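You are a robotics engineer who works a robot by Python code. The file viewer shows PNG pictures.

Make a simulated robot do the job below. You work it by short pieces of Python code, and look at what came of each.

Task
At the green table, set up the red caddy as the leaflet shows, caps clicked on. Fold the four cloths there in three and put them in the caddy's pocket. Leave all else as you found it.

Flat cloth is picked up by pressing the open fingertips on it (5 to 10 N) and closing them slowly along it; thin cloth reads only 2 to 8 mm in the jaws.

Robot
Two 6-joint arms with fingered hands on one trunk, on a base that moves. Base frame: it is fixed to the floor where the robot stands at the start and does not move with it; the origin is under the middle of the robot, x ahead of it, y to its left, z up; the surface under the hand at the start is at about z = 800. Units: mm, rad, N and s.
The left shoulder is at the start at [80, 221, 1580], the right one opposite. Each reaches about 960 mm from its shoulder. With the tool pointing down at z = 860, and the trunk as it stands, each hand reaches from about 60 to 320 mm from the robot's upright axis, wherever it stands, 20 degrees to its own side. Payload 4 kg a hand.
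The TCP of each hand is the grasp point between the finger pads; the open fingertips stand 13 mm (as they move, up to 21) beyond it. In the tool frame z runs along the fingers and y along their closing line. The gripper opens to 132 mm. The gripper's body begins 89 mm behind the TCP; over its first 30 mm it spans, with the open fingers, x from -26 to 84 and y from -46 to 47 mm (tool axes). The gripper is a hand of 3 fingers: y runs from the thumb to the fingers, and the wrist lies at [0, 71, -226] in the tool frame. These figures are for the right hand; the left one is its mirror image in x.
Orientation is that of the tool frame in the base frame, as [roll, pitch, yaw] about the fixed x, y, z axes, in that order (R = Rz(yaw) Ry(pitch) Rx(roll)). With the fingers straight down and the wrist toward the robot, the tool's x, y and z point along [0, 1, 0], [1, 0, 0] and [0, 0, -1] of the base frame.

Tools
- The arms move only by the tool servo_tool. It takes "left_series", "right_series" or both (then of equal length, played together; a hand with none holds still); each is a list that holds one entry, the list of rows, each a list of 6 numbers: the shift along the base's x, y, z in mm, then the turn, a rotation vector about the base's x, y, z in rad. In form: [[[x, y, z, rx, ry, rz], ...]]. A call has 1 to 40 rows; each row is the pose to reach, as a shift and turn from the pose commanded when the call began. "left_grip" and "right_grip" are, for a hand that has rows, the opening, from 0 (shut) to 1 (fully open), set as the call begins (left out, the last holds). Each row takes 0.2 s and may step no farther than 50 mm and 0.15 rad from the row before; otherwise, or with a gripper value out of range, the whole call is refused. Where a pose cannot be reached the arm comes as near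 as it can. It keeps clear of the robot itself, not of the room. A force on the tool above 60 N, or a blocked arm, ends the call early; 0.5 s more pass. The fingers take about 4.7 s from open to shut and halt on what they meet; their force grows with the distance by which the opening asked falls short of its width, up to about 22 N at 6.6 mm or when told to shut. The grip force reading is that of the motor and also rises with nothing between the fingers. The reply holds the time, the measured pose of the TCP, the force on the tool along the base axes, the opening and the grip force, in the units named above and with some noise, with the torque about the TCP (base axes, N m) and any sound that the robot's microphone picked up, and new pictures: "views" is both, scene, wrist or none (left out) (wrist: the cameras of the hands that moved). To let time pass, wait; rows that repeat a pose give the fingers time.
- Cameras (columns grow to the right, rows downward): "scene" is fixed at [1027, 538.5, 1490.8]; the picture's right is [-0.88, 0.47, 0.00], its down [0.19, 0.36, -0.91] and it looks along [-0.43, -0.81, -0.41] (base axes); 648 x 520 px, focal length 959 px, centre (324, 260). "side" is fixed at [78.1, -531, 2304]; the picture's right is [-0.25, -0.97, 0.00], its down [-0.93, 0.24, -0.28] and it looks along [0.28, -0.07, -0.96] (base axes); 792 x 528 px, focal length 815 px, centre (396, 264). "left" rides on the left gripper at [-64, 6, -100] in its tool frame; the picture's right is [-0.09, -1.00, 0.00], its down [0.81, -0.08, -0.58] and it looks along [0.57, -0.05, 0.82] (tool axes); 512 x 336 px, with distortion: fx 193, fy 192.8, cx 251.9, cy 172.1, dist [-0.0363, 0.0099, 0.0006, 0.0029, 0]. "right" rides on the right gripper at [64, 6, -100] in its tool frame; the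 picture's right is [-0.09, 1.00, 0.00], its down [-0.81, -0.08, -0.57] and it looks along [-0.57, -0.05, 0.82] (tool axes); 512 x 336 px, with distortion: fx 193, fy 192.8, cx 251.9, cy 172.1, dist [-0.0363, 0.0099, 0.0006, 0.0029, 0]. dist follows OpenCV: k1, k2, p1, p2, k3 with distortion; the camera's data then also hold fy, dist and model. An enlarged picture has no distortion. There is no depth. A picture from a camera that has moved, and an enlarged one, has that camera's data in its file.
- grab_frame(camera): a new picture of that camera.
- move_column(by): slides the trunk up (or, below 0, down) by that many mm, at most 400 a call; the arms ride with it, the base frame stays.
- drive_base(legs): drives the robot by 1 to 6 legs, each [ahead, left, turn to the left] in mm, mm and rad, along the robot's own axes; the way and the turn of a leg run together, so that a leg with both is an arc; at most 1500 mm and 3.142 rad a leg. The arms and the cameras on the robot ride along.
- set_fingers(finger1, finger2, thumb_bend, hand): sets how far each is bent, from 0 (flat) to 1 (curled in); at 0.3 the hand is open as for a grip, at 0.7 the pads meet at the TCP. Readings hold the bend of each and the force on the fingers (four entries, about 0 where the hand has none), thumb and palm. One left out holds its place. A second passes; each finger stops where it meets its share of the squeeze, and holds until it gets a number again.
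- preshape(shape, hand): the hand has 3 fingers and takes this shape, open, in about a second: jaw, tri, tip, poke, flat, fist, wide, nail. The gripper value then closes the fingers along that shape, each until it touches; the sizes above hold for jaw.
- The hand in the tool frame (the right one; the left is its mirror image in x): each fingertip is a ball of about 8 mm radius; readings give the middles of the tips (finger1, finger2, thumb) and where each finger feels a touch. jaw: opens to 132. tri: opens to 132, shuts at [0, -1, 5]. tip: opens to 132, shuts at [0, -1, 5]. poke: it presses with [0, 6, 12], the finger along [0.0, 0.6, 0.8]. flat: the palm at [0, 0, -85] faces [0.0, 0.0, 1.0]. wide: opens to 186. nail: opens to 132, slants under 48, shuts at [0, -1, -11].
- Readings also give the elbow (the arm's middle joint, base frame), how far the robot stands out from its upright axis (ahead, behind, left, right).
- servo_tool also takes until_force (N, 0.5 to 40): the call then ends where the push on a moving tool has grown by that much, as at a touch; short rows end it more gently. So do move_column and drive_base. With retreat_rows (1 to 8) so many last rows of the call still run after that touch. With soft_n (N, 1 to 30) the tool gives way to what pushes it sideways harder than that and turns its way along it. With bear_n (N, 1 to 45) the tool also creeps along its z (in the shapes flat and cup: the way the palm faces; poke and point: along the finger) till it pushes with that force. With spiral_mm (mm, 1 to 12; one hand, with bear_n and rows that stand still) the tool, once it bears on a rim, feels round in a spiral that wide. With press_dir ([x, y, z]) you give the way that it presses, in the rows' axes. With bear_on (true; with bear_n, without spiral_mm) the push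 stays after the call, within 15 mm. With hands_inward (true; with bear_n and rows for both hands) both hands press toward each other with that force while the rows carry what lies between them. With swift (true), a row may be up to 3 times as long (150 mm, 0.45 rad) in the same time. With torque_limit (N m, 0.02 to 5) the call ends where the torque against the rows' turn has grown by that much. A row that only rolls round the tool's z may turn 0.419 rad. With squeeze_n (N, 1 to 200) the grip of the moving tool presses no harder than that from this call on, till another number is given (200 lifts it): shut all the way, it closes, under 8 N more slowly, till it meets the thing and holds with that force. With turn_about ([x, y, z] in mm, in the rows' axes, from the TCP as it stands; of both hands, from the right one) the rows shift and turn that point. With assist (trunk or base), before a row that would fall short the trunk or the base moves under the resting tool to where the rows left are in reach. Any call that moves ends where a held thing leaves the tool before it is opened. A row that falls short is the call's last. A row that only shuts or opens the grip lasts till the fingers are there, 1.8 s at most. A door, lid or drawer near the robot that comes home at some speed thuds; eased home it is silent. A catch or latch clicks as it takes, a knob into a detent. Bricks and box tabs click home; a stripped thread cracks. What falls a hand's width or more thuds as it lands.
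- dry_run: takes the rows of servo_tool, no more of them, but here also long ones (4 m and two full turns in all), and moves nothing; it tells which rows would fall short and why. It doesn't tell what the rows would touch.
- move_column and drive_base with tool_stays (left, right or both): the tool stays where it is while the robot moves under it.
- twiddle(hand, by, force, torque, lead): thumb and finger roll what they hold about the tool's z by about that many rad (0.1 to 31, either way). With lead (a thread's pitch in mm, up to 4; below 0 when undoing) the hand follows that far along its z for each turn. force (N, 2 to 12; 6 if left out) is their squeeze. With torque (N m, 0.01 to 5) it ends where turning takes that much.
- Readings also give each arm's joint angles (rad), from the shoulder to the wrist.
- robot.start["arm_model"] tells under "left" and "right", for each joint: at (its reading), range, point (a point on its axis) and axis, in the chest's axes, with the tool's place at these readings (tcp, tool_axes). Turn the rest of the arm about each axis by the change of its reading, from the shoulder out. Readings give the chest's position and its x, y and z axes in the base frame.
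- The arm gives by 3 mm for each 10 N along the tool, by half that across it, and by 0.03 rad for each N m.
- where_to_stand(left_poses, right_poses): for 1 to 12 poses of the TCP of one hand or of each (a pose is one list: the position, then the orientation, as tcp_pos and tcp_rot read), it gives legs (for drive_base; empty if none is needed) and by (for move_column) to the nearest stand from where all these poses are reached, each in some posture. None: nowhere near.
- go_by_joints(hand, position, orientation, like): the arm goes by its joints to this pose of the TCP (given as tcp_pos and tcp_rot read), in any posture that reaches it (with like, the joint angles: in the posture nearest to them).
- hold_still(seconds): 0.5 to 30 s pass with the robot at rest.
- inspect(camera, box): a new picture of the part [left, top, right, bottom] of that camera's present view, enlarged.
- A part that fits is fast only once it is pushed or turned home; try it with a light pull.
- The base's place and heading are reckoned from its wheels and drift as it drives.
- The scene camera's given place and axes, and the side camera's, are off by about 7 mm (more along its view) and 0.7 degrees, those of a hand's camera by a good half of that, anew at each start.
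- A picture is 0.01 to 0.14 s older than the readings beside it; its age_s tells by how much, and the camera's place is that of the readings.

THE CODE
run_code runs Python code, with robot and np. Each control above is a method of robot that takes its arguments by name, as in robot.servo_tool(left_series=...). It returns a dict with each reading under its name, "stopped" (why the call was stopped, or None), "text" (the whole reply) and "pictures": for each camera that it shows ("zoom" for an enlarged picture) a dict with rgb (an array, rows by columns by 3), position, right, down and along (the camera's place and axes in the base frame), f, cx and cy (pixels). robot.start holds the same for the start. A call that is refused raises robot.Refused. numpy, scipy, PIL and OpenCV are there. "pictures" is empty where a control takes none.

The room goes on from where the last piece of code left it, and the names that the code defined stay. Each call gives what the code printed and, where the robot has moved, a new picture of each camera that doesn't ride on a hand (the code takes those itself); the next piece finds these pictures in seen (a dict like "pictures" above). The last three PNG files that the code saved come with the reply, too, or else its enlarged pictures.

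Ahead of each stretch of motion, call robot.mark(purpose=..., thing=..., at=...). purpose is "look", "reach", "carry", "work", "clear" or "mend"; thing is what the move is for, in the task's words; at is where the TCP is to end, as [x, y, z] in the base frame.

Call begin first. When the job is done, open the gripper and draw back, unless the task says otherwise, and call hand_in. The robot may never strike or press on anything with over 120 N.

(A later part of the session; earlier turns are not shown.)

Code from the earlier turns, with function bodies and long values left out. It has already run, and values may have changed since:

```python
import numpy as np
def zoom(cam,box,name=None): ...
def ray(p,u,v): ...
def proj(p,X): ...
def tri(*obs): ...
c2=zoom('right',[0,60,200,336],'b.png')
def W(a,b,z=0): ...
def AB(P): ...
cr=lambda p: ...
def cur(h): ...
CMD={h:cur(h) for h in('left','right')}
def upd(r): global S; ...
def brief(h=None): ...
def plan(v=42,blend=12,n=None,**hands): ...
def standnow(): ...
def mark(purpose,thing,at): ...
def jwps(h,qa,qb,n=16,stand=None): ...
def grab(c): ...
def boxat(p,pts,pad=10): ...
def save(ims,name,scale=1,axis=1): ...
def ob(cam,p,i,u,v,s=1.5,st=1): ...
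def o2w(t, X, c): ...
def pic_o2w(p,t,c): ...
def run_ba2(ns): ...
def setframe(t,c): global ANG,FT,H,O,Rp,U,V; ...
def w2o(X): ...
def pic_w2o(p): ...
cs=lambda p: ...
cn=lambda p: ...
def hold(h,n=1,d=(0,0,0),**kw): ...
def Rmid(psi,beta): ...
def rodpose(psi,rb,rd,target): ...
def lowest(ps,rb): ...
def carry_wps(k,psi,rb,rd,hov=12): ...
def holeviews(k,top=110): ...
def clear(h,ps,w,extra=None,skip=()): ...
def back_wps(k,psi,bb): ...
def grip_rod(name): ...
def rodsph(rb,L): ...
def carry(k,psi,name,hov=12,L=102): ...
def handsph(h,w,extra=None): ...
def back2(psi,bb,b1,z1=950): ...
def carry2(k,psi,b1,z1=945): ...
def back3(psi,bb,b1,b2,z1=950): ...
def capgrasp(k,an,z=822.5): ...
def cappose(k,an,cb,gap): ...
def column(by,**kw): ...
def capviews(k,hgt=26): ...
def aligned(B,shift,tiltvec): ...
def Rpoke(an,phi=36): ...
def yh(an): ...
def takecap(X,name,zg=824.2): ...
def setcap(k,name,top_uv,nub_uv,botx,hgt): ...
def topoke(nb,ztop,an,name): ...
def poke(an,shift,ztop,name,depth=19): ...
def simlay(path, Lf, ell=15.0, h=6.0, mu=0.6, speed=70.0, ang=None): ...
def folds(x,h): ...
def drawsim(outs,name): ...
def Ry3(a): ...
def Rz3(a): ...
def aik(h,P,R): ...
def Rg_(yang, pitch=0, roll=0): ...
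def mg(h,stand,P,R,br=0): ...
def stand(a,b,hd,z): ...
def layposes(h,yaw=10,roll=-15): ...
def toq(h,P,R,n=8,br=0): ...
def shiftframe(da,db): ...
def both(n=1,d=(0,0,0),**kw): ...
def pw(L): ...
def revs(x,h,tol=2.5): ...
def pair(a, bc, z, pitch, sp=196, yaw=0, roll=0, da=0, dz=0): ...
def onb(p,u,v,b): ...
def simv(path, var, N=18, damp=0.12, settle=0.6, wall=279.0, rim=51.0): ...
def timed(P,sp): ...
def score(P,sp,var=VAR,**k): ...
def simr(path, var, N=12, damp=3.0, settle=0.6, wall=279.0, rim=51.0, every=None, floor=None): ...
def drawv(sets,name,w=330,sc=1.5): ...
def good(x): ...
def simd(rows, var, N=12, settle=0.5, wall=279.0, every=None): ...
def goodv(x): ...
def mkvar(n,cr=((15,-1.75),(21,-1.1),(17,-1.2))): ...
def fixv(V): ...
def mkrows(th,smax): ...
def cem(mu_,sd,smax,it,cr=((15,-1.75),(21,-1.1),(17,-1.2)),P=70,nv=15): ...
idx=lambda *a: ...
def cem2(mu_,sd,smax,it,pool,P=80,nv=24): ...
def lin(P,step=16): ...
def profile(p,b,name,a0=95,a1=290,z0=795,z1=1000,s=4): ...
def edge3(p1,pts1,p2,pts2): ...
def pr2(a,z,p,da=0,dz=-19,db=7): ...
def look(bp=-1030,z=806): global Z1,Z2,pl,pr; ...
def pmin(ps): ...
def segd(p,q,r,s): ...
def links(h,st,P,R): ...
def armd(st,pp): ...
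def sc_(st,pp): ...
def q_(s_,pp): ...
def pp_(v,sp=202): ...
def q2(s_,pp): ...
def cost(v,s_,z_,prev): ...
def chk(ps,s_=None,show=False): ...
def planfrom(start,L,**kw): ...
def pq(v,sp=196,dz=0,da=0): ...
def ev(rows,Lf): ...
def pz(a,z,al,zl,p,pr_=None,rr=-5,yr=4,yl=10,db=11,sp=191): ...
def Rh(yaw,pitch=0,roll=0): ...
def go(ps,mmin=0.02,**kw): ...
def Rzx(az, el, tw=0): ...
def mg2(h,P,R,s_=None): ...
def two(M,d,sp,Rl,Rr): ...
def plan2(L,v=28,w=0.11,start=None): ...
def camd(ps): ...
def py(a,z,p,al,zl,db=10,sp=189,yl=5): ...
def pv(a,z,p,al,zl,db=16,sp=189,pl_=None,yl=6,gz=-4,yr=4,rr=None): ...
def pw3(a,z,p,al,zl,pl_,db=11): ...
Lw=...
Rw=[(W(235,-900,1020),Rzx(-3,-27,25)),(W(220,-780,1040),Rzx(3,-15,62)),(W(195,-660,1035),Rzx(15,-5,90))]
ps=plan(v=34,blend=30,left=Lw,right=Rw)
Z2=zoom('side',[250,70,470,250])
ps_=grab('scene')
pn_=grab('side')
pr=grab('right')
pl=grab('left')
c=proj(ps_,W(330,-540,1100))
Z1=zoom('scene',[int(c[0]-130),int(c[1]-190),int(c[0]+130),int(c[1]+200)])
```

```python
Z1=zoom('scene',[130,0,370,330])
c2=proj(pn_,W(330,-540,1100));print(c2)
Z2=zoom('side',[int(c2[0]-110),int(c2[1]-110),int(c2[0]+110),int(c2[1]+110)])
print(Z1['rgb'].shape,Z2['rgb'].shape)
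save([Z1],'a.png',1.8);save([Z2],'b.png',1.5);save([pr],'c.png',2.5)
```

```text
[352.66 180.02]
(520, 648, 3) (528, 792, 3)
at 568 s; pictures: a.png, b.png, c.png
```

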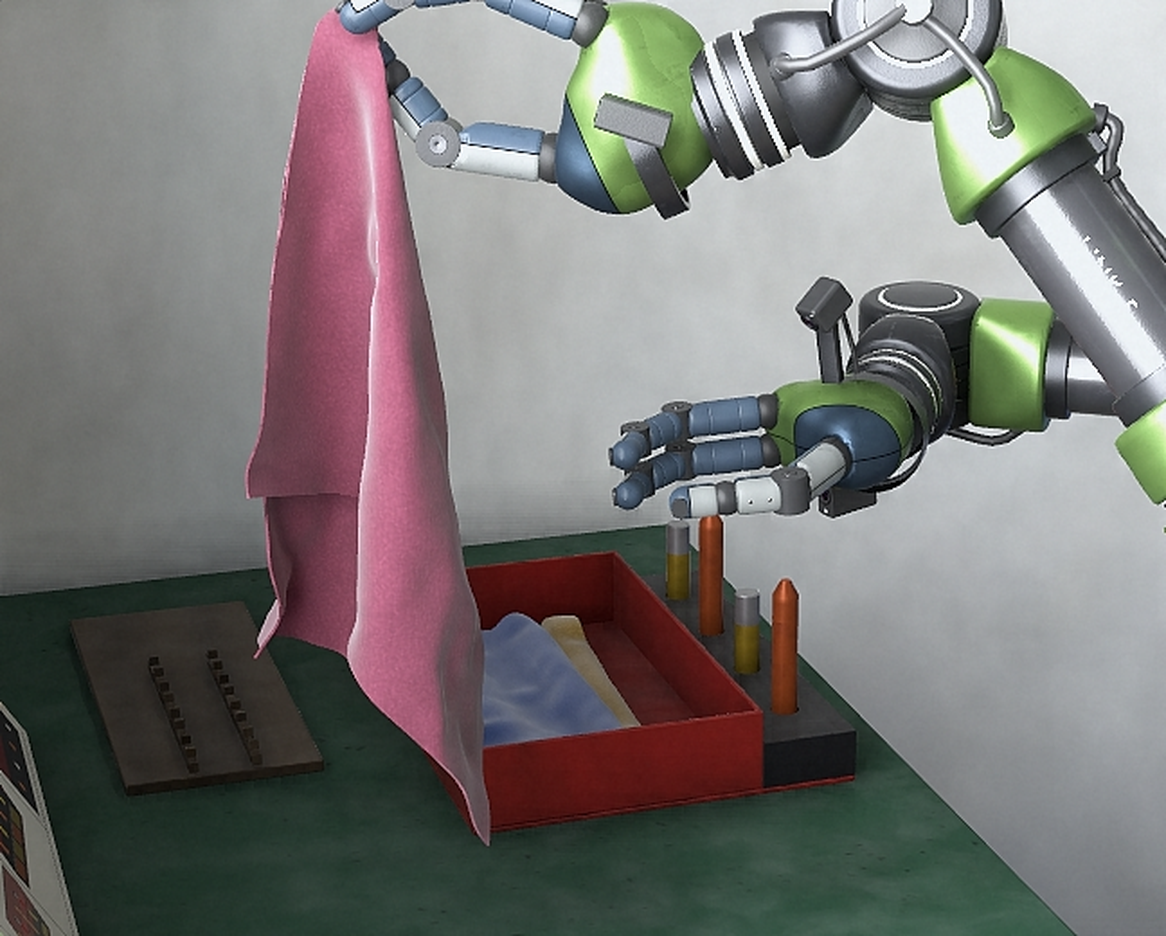

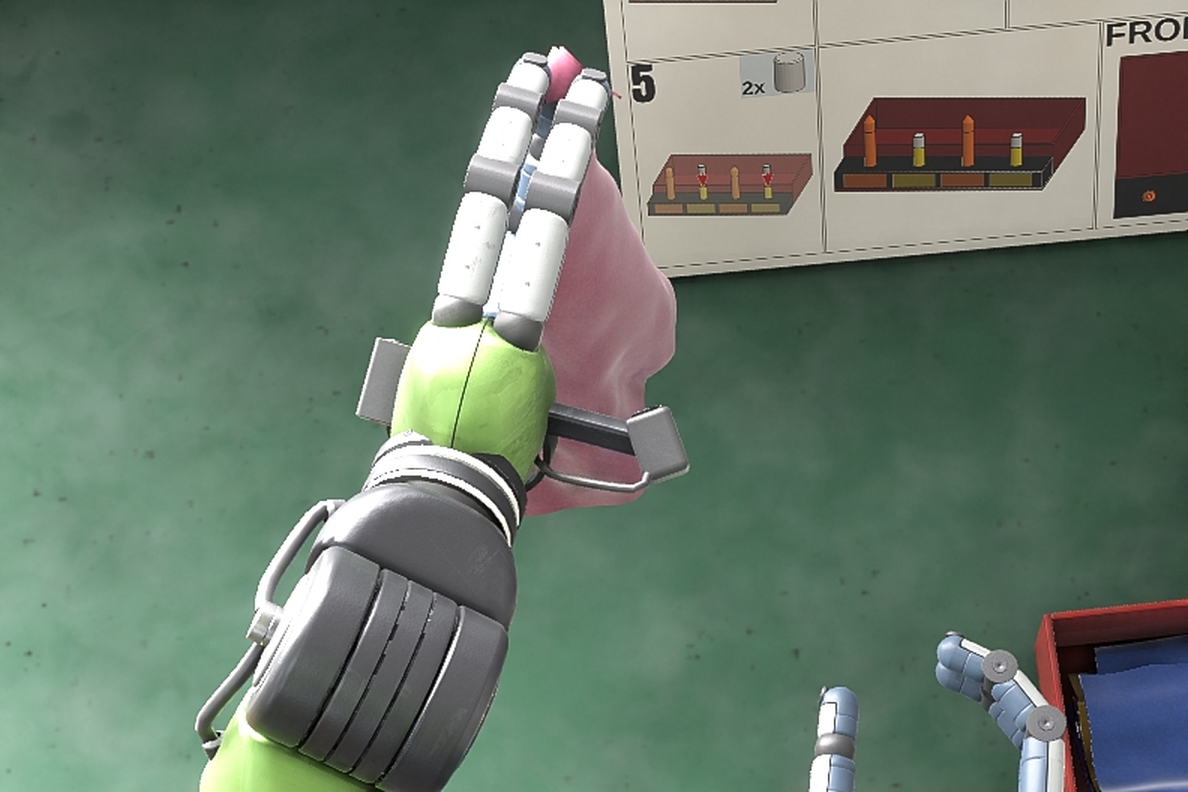

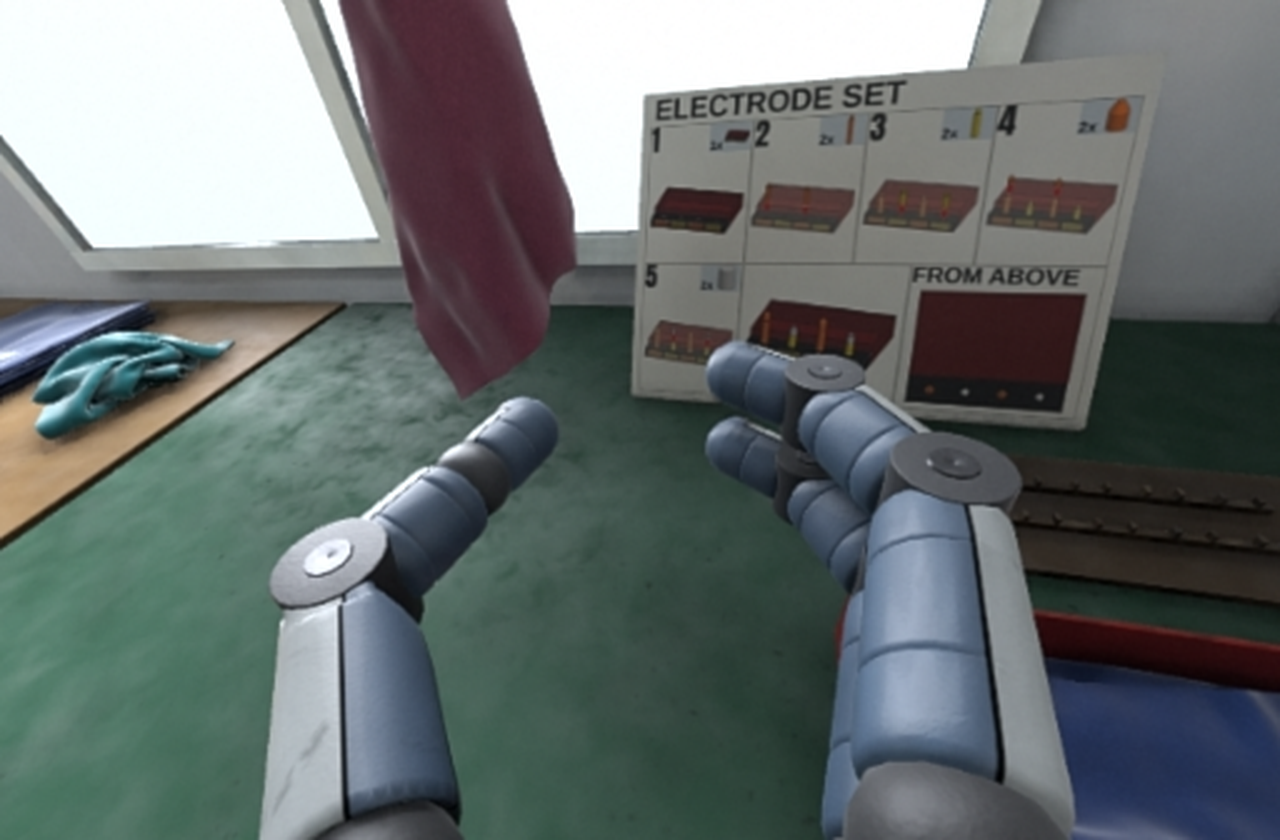

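```python
X,e=tri((Z1,488/1.8,846/1.8),(pr,463/2.5,398/2.5));print('C',AB(X),e)
Za=zoom('scene',[205,150,325,310]); Zr=zoom('right',[135,70,255,170])
save([Za],'a.png',1.8);save([Zr],'b.png',2.2);save([pl],'c.png',2.5)
print(Za['rgb'].shape,Zr['rgb'].shape)
```

```text
C [ 356.44 -487.31  916.9 ] [13.4, 13.4]
(520, 648, 3) (333, 512, 3)
at 568 s; pictures: a.png, b.png, c.png
```

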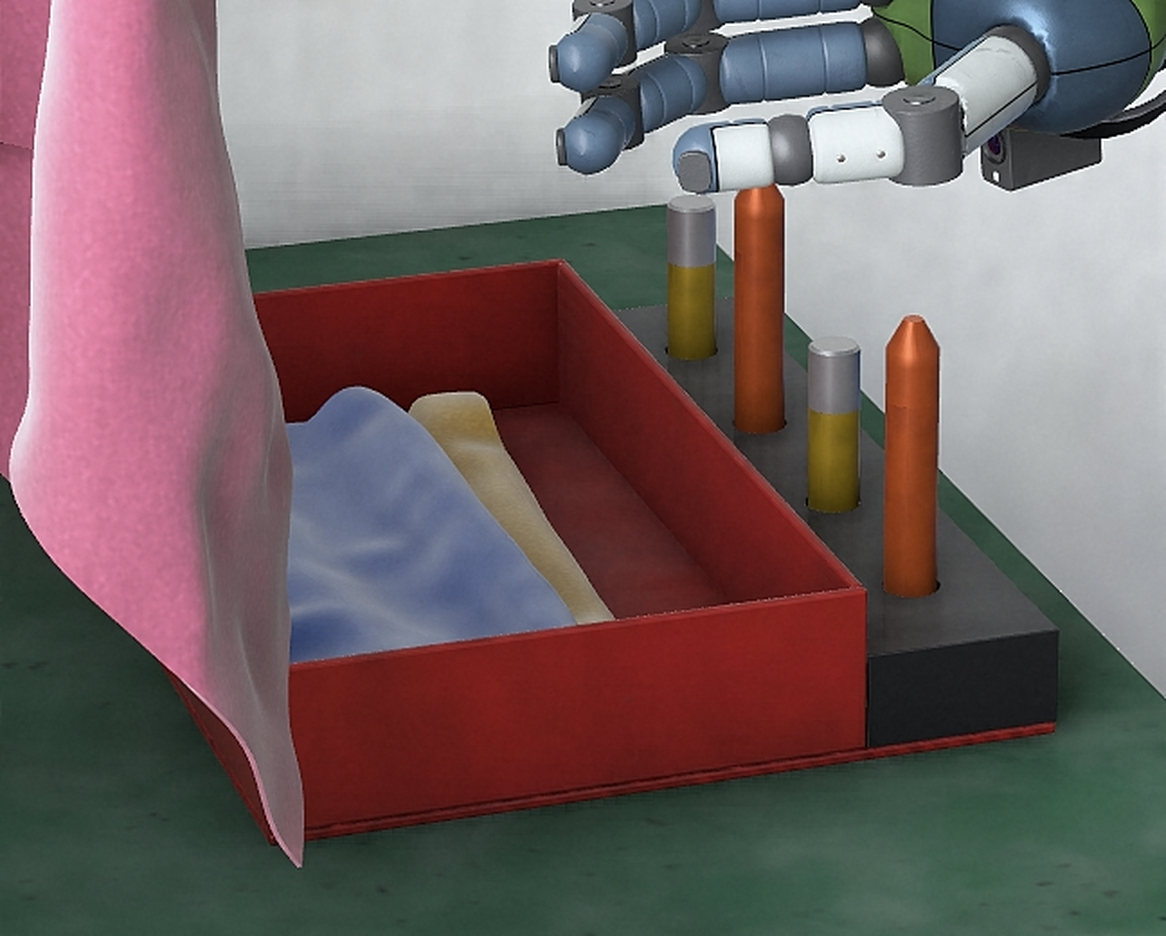

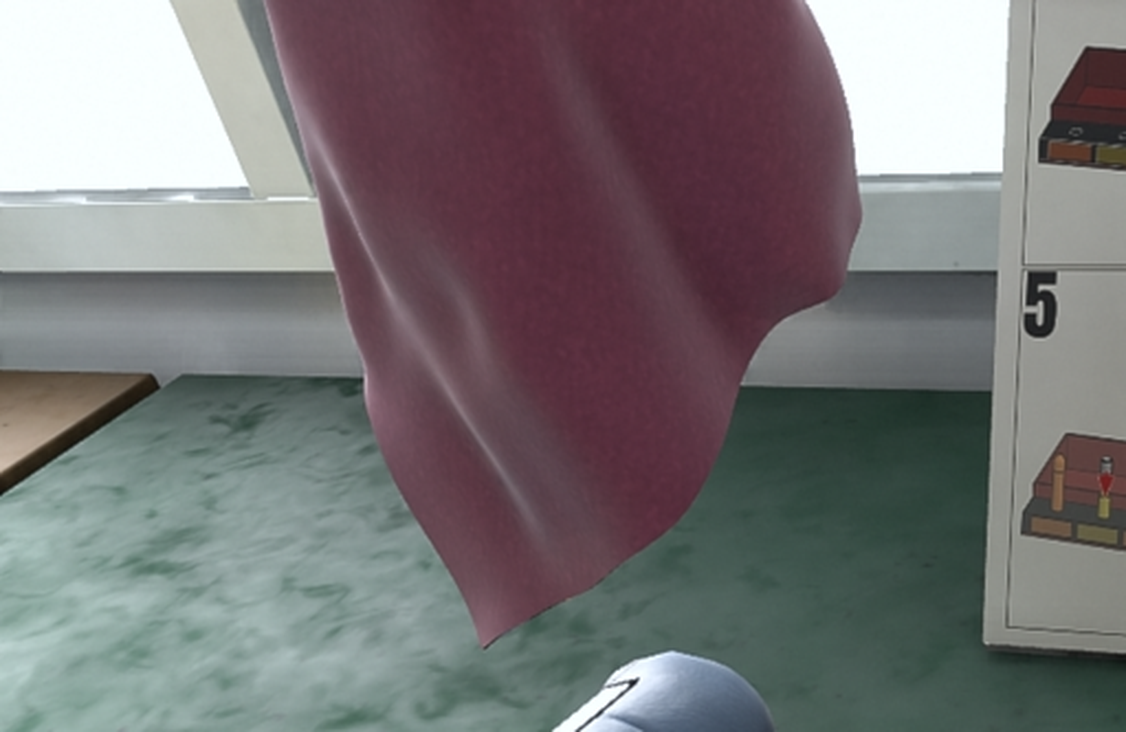

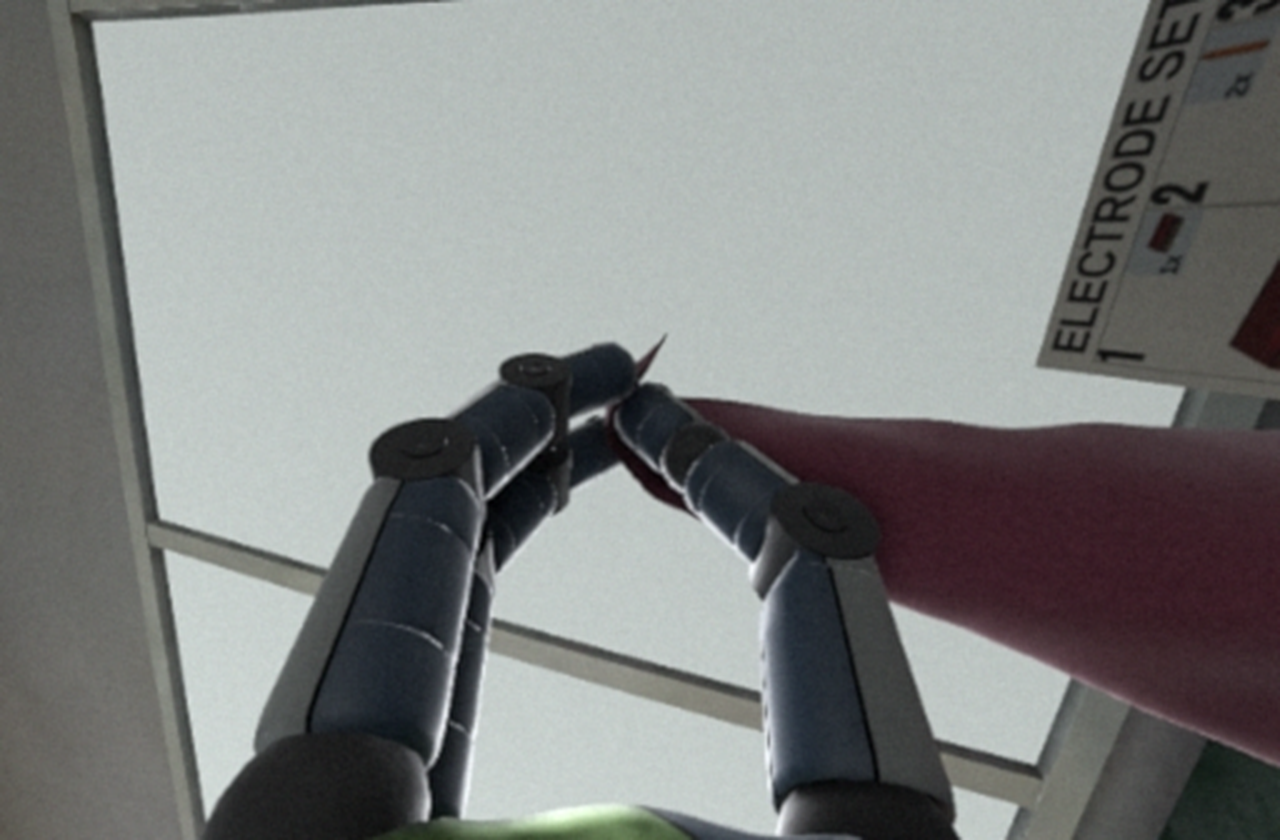

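```python
X,e=tri((cs(Z1),488/1.8,846/1.8),(cr(pr),463/2.5,398/2.5));print('C',AB(X),e)
X,e=tri((cs(Za),301/1.8,867/1.8),(cr(Zr),484/2.2,648/2.2));print('C',AB(X),e)
Ls=np.array([(301,867),(275,830),(255,780),(235,735),(190,690),(130,630),(60,570),(20,520),(12,470),(28,400),(32,200)])/1.8
Lr=np.array([(484,648),(465,605),(440,555),(405,500),(380,455),(367,400),(365,375),(345,310),(325,230)])/2.2
for o in edge3(cr(Zr),Lr[1:6],cs(Za),Ls): print(o)
```

```text
C [ 359.15 -483.68  919.5 ] [12.2, 12.2]
C [ 359.33 -479.41  921.4 ] [12.6, 12.6]
(array([ 357.3, -467. ,  923.1]), np.float64(45.8))
(array([ 365.6, -458.2,  932.7]), np.float64(27.8))
(array([ 374. , -446.8,  943.9]), np.float64(10.0))
(array([ 380.7, -438.9,  953.4]), np.float64(0.3))
(array([ 386.2, -437. ,  966.5]), np.float64(0.4))
at 568 s; pictures: none, as the robot has not moved
```

```python
X,e=tri((cn(Z1),488/1.8,846/1.8),(cr(pr),463/2.5,398/2.5));print('C',AB(X),e)
X,e=tri((cn(Za),301/1.8,867/1.8),(cr(Zr),484/2.2,648/2.2));print('C',AB(X),e)
for o in edge3(cr(Zr),Lr[1:8],cn(Za),Ls): print(o)
print()
Rr_=np.array([(484,648),(540,612),(600,585),(680,520),(720,450),(745,370),(780,320),(835,298),(860,215)])/2.2
Rs=np.array([(301,867),(303,780),(295,700),(289,600),(290,480),(275,380),(250,270),(220,100)])/1.8
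for o in edge3(cr(Zr),Rr_[1:5],cn(Za),Rs): print(o)
print('side');
Sd=np.array([(525,515),(590,505),(643,495),(643,420),(646,380),(672,360),(676,300),(640,240),(600,160)])/1.5
for o in edge3(cr(Zr),Rr_[1:],cs(Z2),Sd): print(o)
```

```text
C [ 336.54 -490.11  924.4 ] [0.1, 0.1]
C [ 336.75 -486.03  926.2 ] [0.5, 0.5]
(array([ 341.6, -480.8,  934.9]), np.float64(0.2))
(array([ 346.6, -475. ,  945.8]), np.float64(0.2))
(array([ 351.4, -467.1,  958.1]), np.float64(0.4))
(array([ 355.1, -462. ,  968.2]), np.float64(0.0))
(array([ 361.5, -459. ,  979.4]), np.float64(0.4))
(array([ 364.8, -458.4,  984.2]), np.float64(0.3))
(array([ 373.8, -452.4,  996.6]), np.float64(0.3))

(array([ 330.6, -510.2,  942.6]), np.float64(0.1))
(array([ 326.6, -531.3,  954.2]), np.float64(0.2))
(array([ 319.7, -559.5,  976.5]), np.float64(0.1))
(array([ 316.6, -573.9,  994.5]), np.float64(0.3))
side
(array([ 333.6, -507.8,  940.3]), np.float64(0.0))
(array([ 330.9, -528.3,  951.2]), np.float64(0.0))
(array([ 329.9, -553.4,  970.1]), np.float64(0.1))
(array([ 350.5, -555.4,  975.5]), np.float64(0.1))
(array([ 365.9, -557.8,  987.1]), np.float64(0.1))
(array([ 378.3, -562.8,  993.3]), np.float64(0.1))
(array([ 385.8, -573.8,  995.4]), np.float64(0.1))
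(array([ 401.2, -576.8, 1008.5]), np.float64(0.0))
at 568 s; pictures: none, as the robot has not moved
```

```python
s_=standnow()
off=np.array([-27.3,48.5,-372.5])
def rz2(v,d): 
    c,s=np.cos(np.radians(d)),np.sin(np.radians(d));return np.array([c*v[0]-s*v[1],s*v[0]+c*v[1],v[2]])
for dz in (-35,-45,-55):
  for aL,bL in ((320,-560),(320,-600),(350,-560),(350,-600),(290,-580)):
    PL=np.array([aL,bL,1410.]);C=PL+rz2(off,dz);az=66+dz
    T=C+rz2(np.array([-10,0,20.]),az)
    print(dz,aL,bL,T.round(),np.round(q2(s_,{'left':(W(*PL),Rzx(-22+dz,16,5)),'right':(W(*T),Rzx(az,33,90))}),2))
```

```text
-35 320 -560 [ 317. -510. 1058.] [ -0.07   0.46 370.23]
-35 320 -600 [ 317. -550. 1058.] [ -0.01   0.37 372.07]
-35 350 -560 [ 347. -510. 1058.] [  0.01   0.44 367.25]
-35 350 -600 [ 347. -550. 1058.] [  0.07   0.36 369.32]
-35 290 -580 [ 287. -530. 1058.] [ -0.11   0.42 374.19]
-45 320 -560 [ 326. -510. 1058.] [  0.     0.66 371.02]
-45 320 -600 [ 326. -550. 1058.] [  0.05   0.57 376.86]
-45 350 -560 [ 356. -510. 1058.] [  0.09   0.64 368.96]
-45 350 -600 [ 356. -550. 1058.] [  0.14   0.56 374.39]
-45 290 -580 [ 296. -530. 1058.] [ -0.05   0.62 376.39]
-55 320 -560 [ 334. -512. 1058.] [  0.1    0.6  365.08]
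-55 320 -600 [ 334. -552. 1058.] [  0.14   0.66 375.  ]
-55 350 -560 [ 364. -512. 1058.] [  0.19   0.59 364.34]
-55 350 -600 [ 364. -552. 1058.] [  0.23   0.65 373.46]
-55 290 -580 [ 304. -532. 1058.] [  0.03   0.62 371.35]
at 568 s; pictures: none, as the robot has not moved
```

```python
dz=-48;PL=np.array([340,-598,1412.]);C=PL+rz2(off,dz);az=66+dz
T=C+rz2(np.array([-10,0,20.]),az);Rr0=Rzx(az,32,90)
pre=W(*T)-Rr0[:,2]*68
print(C,T,AB(pre))
ps=plan2([{'left':(W(*PL),Rzx(-22+dz,16,5)),'right':(pre,Rr0)}],v=24,w=0.09)
print(chk(ps,show=True));print(clear('right',ps['right'],40))
```

```text
[ 357.78 -545.26 1039.5 ] [ 348.26 -548.35 1059.5 ] [ 293.42 -566.17 1023.47]
[[  0.08   0.06   0.05   0.03   0.02   0.02   0.03   0.05   0.07   0.09   0.11   0.13]
 [  0.13   0.14   0.17   0.19   0.22   0.24   0.25   0.34   0.46   0.57   0.57   0.55]
 [417.49 421.96 425.39 428.22 428.61 426.94 423.14 418.79 414.25 409.94 405.82 401.69]]
{'n': 12, 'l': (np.float64(0.02), 5), 'r': (np.float64(0.13), 0), 'd': (402, 11)}
{'wN': (15, 9.75, 8), 'wL': (14, 10.25, 8), 'r1': (3, 6.75, 8)}
at 568 s; pictures: none, as the robot has not moved
```

```python
dz=-50;PL=np.array([356,-580,1420.]);C=PL+rz2(off,dz);az=66+dz
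T=C+rz2(np.array([-10,0,20.]),az);Rr0=Rzx(az,32,90)
pre=W(*T)-Rr0[:,2]*66
print(C,T,AB(pre))
ps=plan2([{'left':(W(366,-560,1360),Rzx(-47,15,5)),'right':(W(258,-592,1036),Rzx(az,12,90))},{'left':(W(*PL),Rzx(-22+dz,16,5)),'right':(pre,Rr0)}],v=24,w=0.09)
print(chk(ps,show=True));print(clear('right',ps['right'],40))
print(np.round(q2(s_,{'left':(W(*PL),Rzx(-22+dz,16,5)),'right':(W(*T),Rr0)}),2))
```

```text
[ 375.61 -527.91 1047.5 ] [ 365.99 -530.67 1067.5 ] [ 312.19 -546.1  1032.53]
[[  0.09   0.07   0.05   0.04   0.03   0.03   0.04   0.06   0.08   0.11   0.13   0.15   0.17]
 [  0.14   0.17   0.2    0.23   0.26   0.27   0.27   0.28   0.39   0.51   0.61   0.68   0.65]
 [416.24 418.96 421.31 421.52 420.56 417.57 413.46 408.67 404.72 401.9  399.87 398.28 396.88]]
{'n': 13, 'l': (np.float64(0.03), 4), 'r': (np.float64(0.14), 0), 'd': (397, 12)}
{}
[  0.17   0.71 369.98]
at 568 s; pictures: none, as the robot has not moved
```

```python
mark('reach','pink cloth',W(*T))
go(ps,0.02);robot.hold_still(seconds=1.0);brief()
pr=grab('right')
c=proj(cn(grab('scene')),W(*C));print(c)
Za=zoom('scene',[int(c[0]-70),int(c[1]-100),int(c[0]+110),int(c[1]+45)])
Z1=zoom('scene',[100,0,370,280])
save([Za],'a.png',1.8);save([Z1],'b.png',1.5);save([pr],'c.png',2.5)
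```

```text
{'n': 13, 'l': (np.float64(0.03), 4), 'r': (np.float64(0.14), 0), 'd': (397, 12)}
t=571.7 stop=None
left: ab=[ 355.19 -579.35 1418.5 ] F=[0.8, 1.6, -0.8] M=[-0.08, -0.06, -0.26] w=0.0 gf=12.4 ff=[0.0, 0.0, 0.0, 0.1, 0.0, 0.0] tips=[[-11.4, 5.5, 6.5], [11.9, 5.3, 6.5], [0.3, -6.0, 5.2]] q=[0.054, 0.365, 0.0, 2.409, 0.761, -1.726, -0.374]
right: ab=[ 312.76 -547.53 1031.9 ] F=[0.0, -0.5, 0.2] M=[-0.08, -0.04, 0.1] w=40.0 gf=0.1 ff=[0.0, 0.0, 0.0, 0.0, 0.0, 0.1] tips=[[11.7, 29.0, 5.2], [-11.8, 28.0, 4.7], [-0.5, -29.1, 5.0]] q=[-0.354, 0.051, 0.0, 1.112, 2.154, -1.361, -0.953]
[177.66 206.74]
at 574 s; pictures: scene, side, a.png, b.png, c.png
```

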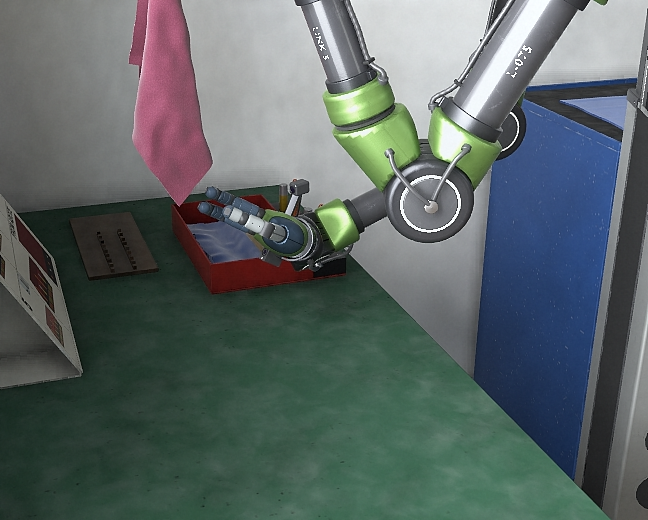

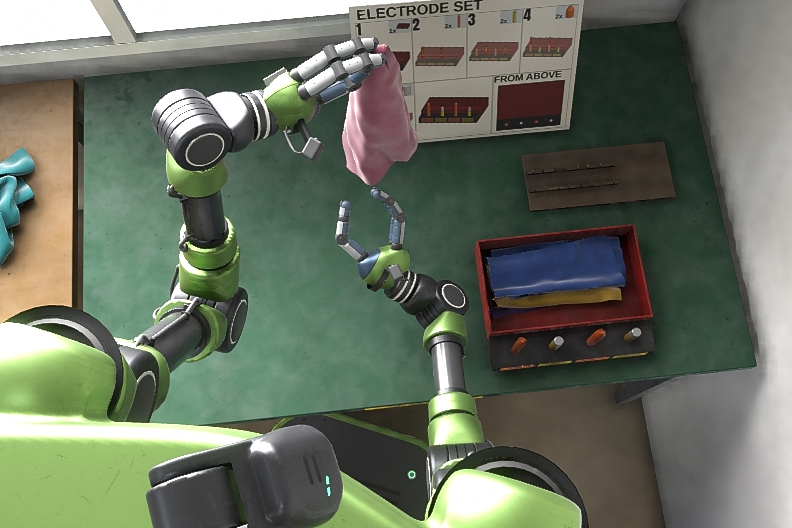

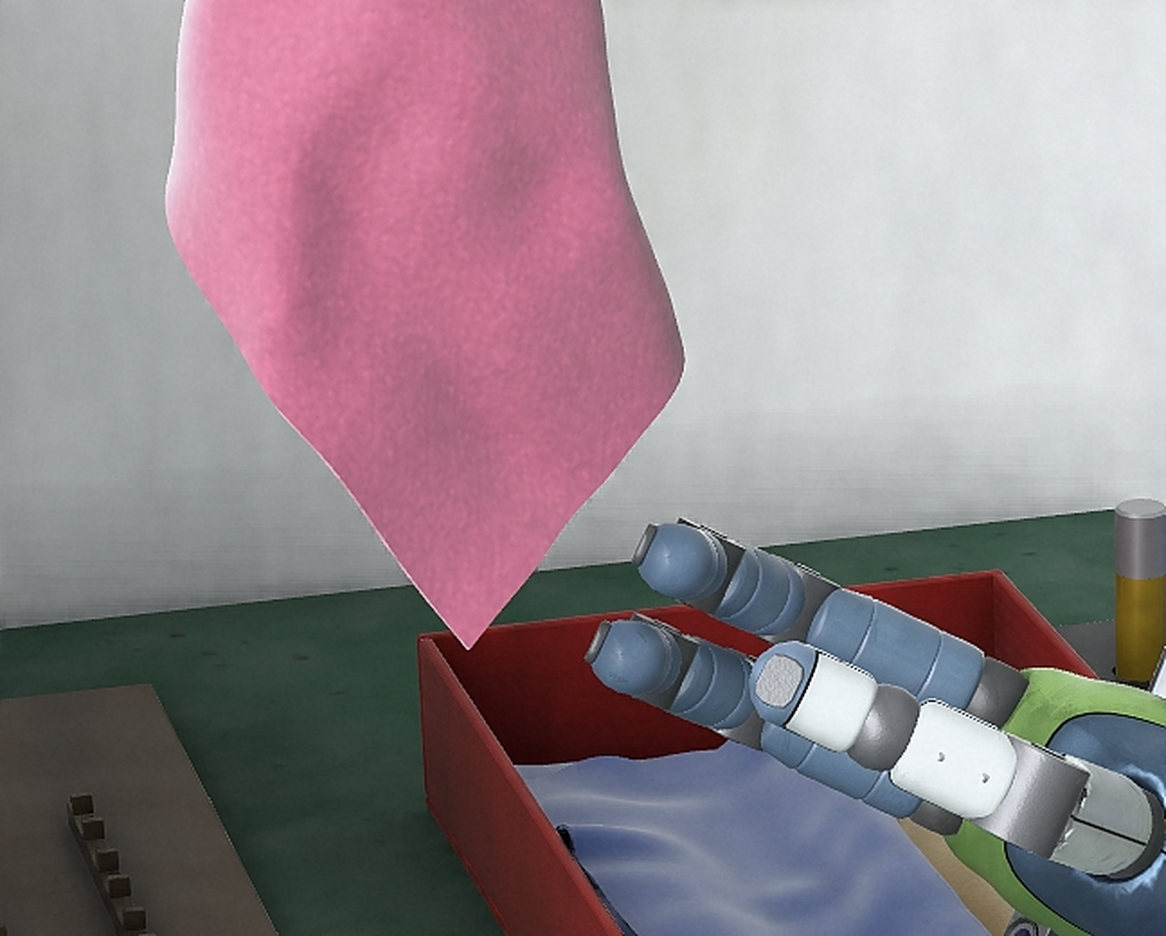

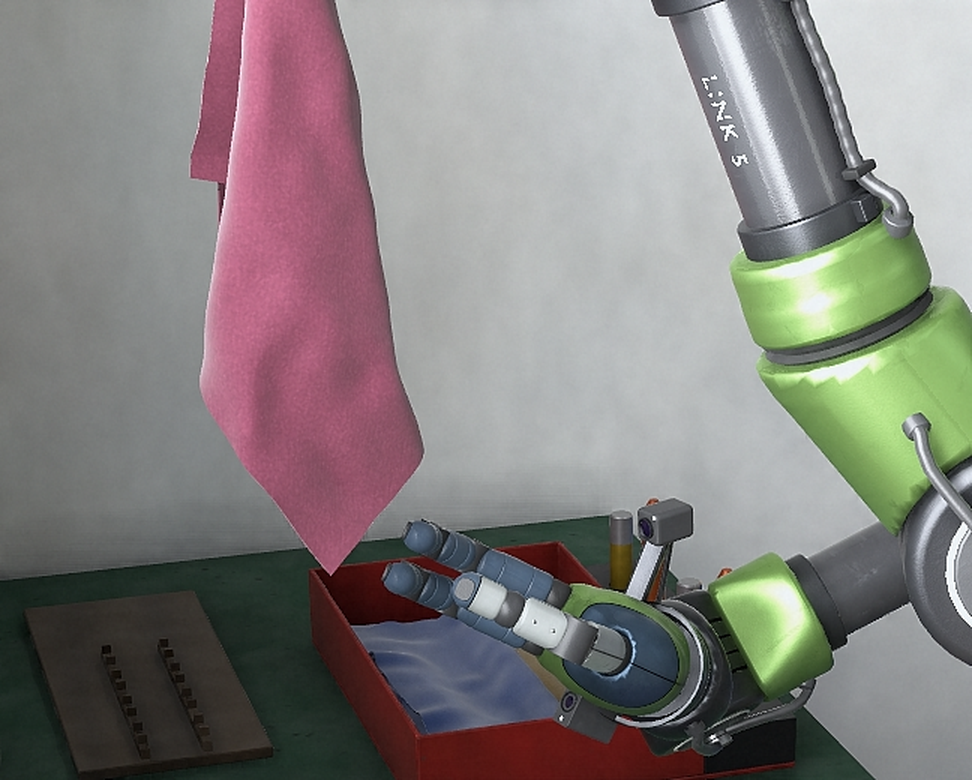

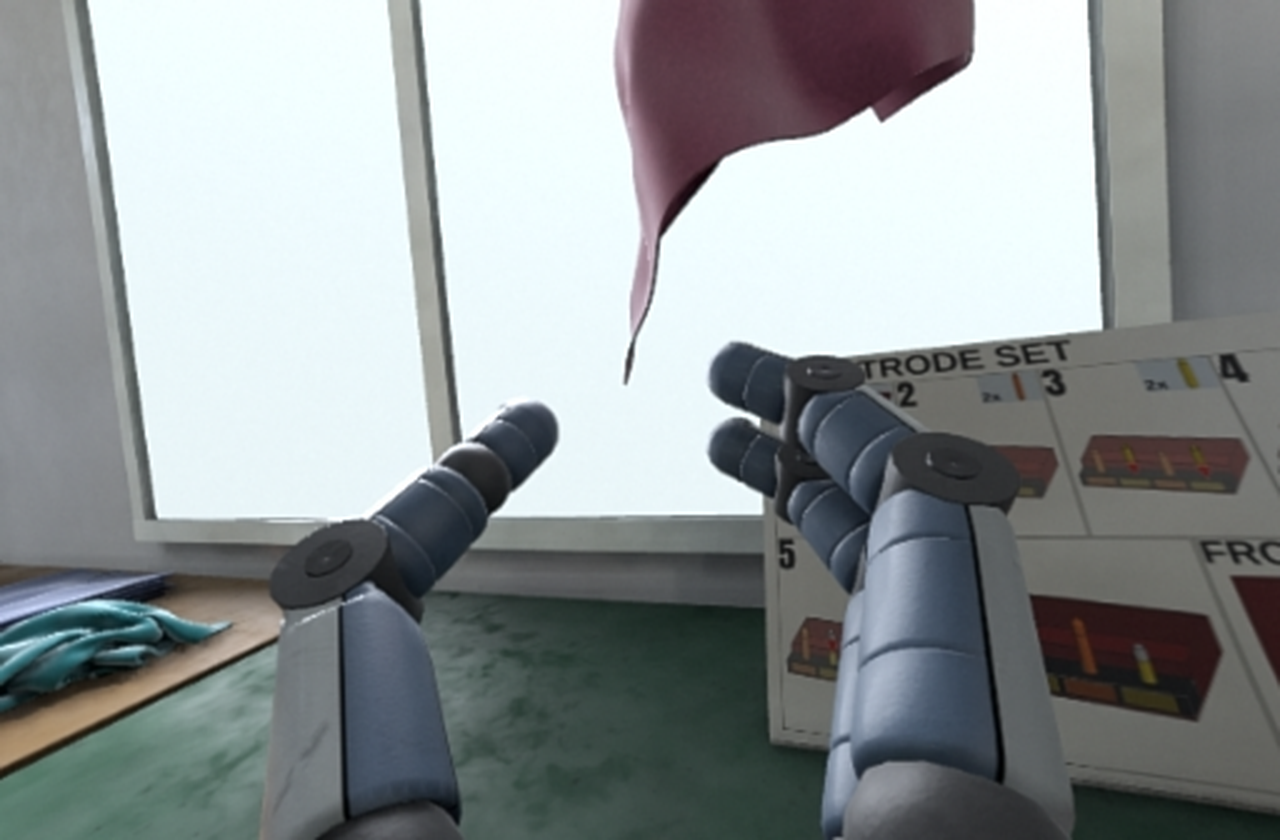

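```python
X,e=tri((cn(Za),468/1.8,650/1.8),(cr(pr),626/2.5,384/2.5));print('C',AB(X),e)
P,R=cur('right');print('tool',((X-P)@R).round(1))
sh=np.array([(468,650),(520,585),(570,520),(630,450),(680,385),(685,350)])/1.8
lg=np.array([(468,650),(420,585),(370,520),(330,465),(275,400),(240,345),(175,235)])/1.8
for n_,L_ in(('short',sh),('long',lg)):
    for u,v in L_[1:4]:
        o,d=ray(cn(Za),u,v);t=((X-o)@R[:,1])/(d@R[:,1]);Y=o+d*t;print(n_,AB(Y).round(1),((Y-X)@R).round(1),proj(cr(pr),Y)*2.5)
pr2=grab('right');Zb=zoom('scene',[int(c[0]-70),int(c[1]-100),int(c[0]+110),int(c[1]+45)])
save([Zb],'a.png',1.8);save([pr2],'c.png',2.5)
```

```text
C [ 373.74 -526.32 1046.8 ] [1.1, 1.1]
tool [-21.6  -3.4  62.6]
short [ 361.8 -529.9 1059.5] [17.3  0.  -3.8] [622.34 345.21]
short [ 350.1 -533.3 1071.1] [33.7  0.  -8. ] [617.4 306.7]
short [ 336.  -537.5 1083.4] [ 51.9   0.  -13.9] [610.87 257.47]
long [ 383.6 -523.6 1064.1] [ 9.2  0.  17.8] [624.71 340.77]
long [ 393.5 -520.8 1080. ] [17.2 -0.  35. ] [623.03 307.22]
long [ 401.3 -518.6 1093.1] [24.1 -0.  48.8] [621.71 281.58]
at 574 s; pictures: a.png, c.png
```

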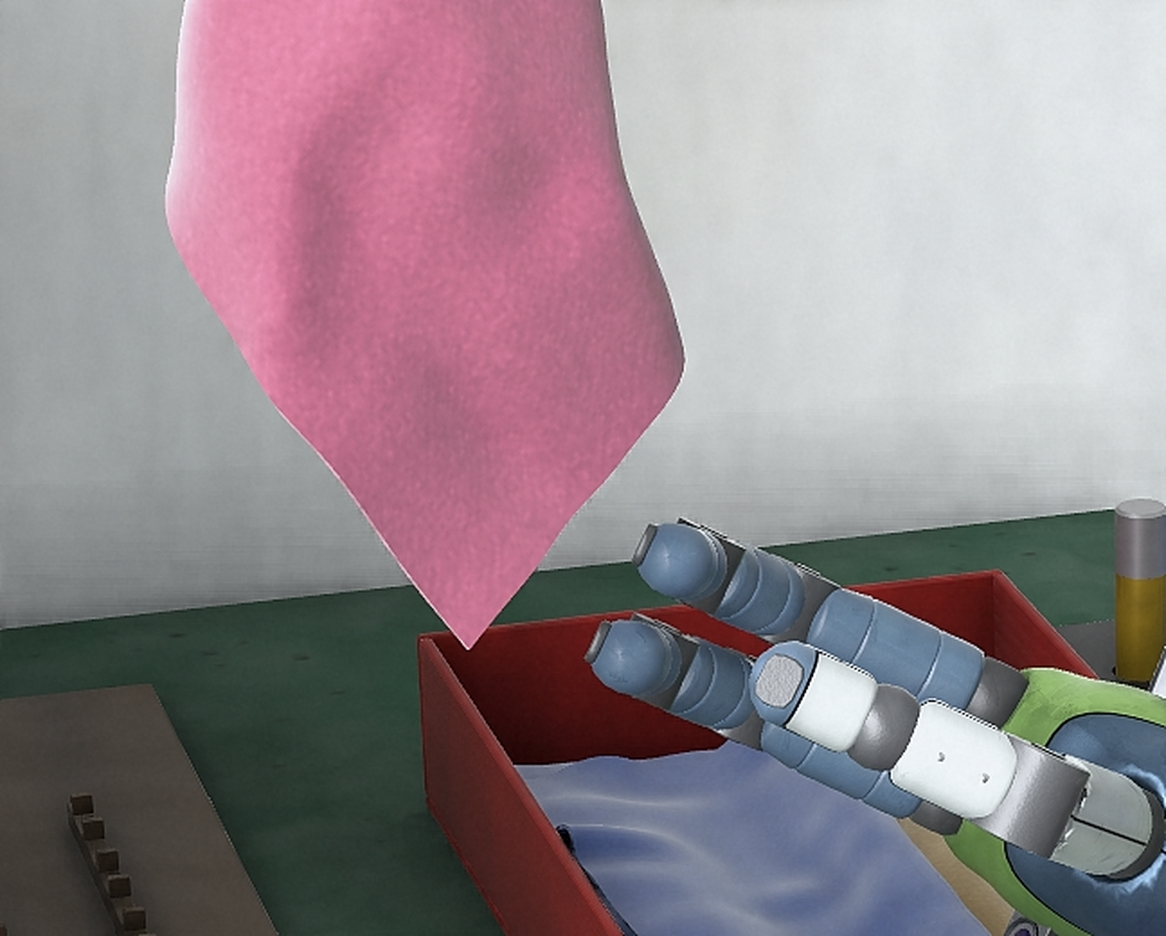

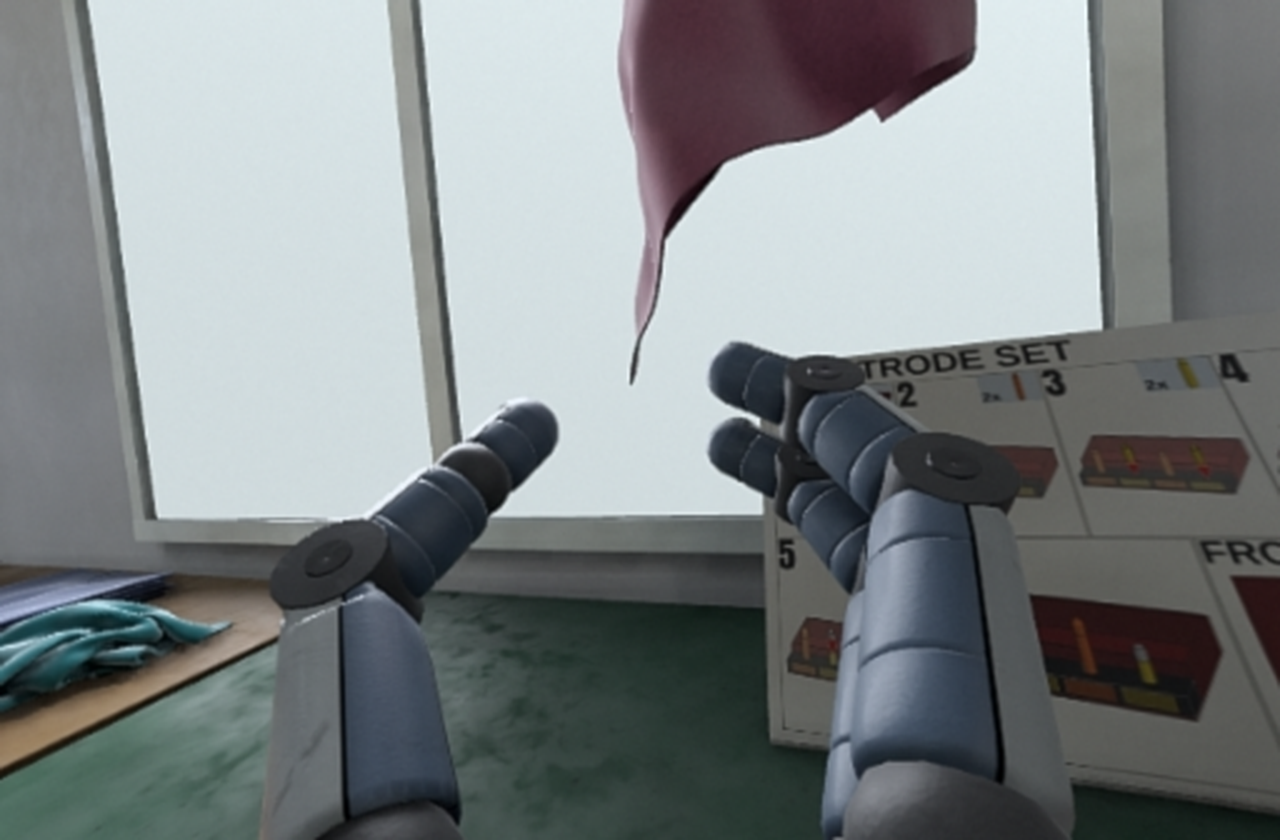

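```python
P,R=cur('right');Tw=P+R@np.array([4.0,0.5,69.5]);print(AB(Tw))
Tc=Tw+(CMD['right'][0]-P)
for el in (32,38,42):
    ps=plan(v=22,right=[(Tc,Rzx(15,el,90))]);print(el,chk(ps),clear('right',ps['right'],40))
ps=plan(v=22,right=[(Tc,Rzx(15,39,90))])
cl_=clear('right',ps['right'],40);assert all(v[0]>12 for v in cl_.values())
mark('reach','pink cloth',Tw)
go(ps,0.05,grip={'right':0.24});
pr=grab('right');Zb=zoom('scene',[int(c[0]-70),int(c[1]-100),int(c[0]+110),int(c[1]+45)])
save([Zb],'a.png',1.8);save([pr],'c.png',2.5);brief('right')
```

```text
[ 367.52 -532.37 1072.13]
32 {'n': 5, 'l': (np.float64(0.17), 0), 'r': (np.float64(0.67), 0), 'd': (368, 4)} {}
38 {'n': 5, 'l': (np.float64(0.17), 0), 'r': (np.float64(0.59), 4), 'd': (365, 4)} {}
42 {'n': 5, 'l': (np.float64(0.17), 0), 'r': (np.float64(0.39), 4), 'd': (361, 4)} {}
{'n': 5, 'l': (np.float64(0.17), 0), 'r': (np.float64(0.54), 4), 'd': (364, 4)}
t=575.1 stop=None
right: ab=[ 366.93 -531.56 1072.3 ] F=[-0.4, -0.4, 0.2] M=[-0.08, -0.02, 0.04] w=30.2 gf=0.0 ff=[0.2, 0.0, 0.0, 0.1, 0.1, 0.1] tips=[[12.1, 23.2, 5.5], [-11.9, 25.1, 5.8], [-0.4, -25.3, 3.9]] q=[-0.417, 0.229, 0.0, 0.941, 2.241, -1.374, -1.08]
at 576 s; pictures: scene, side, a.png, c.png
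```

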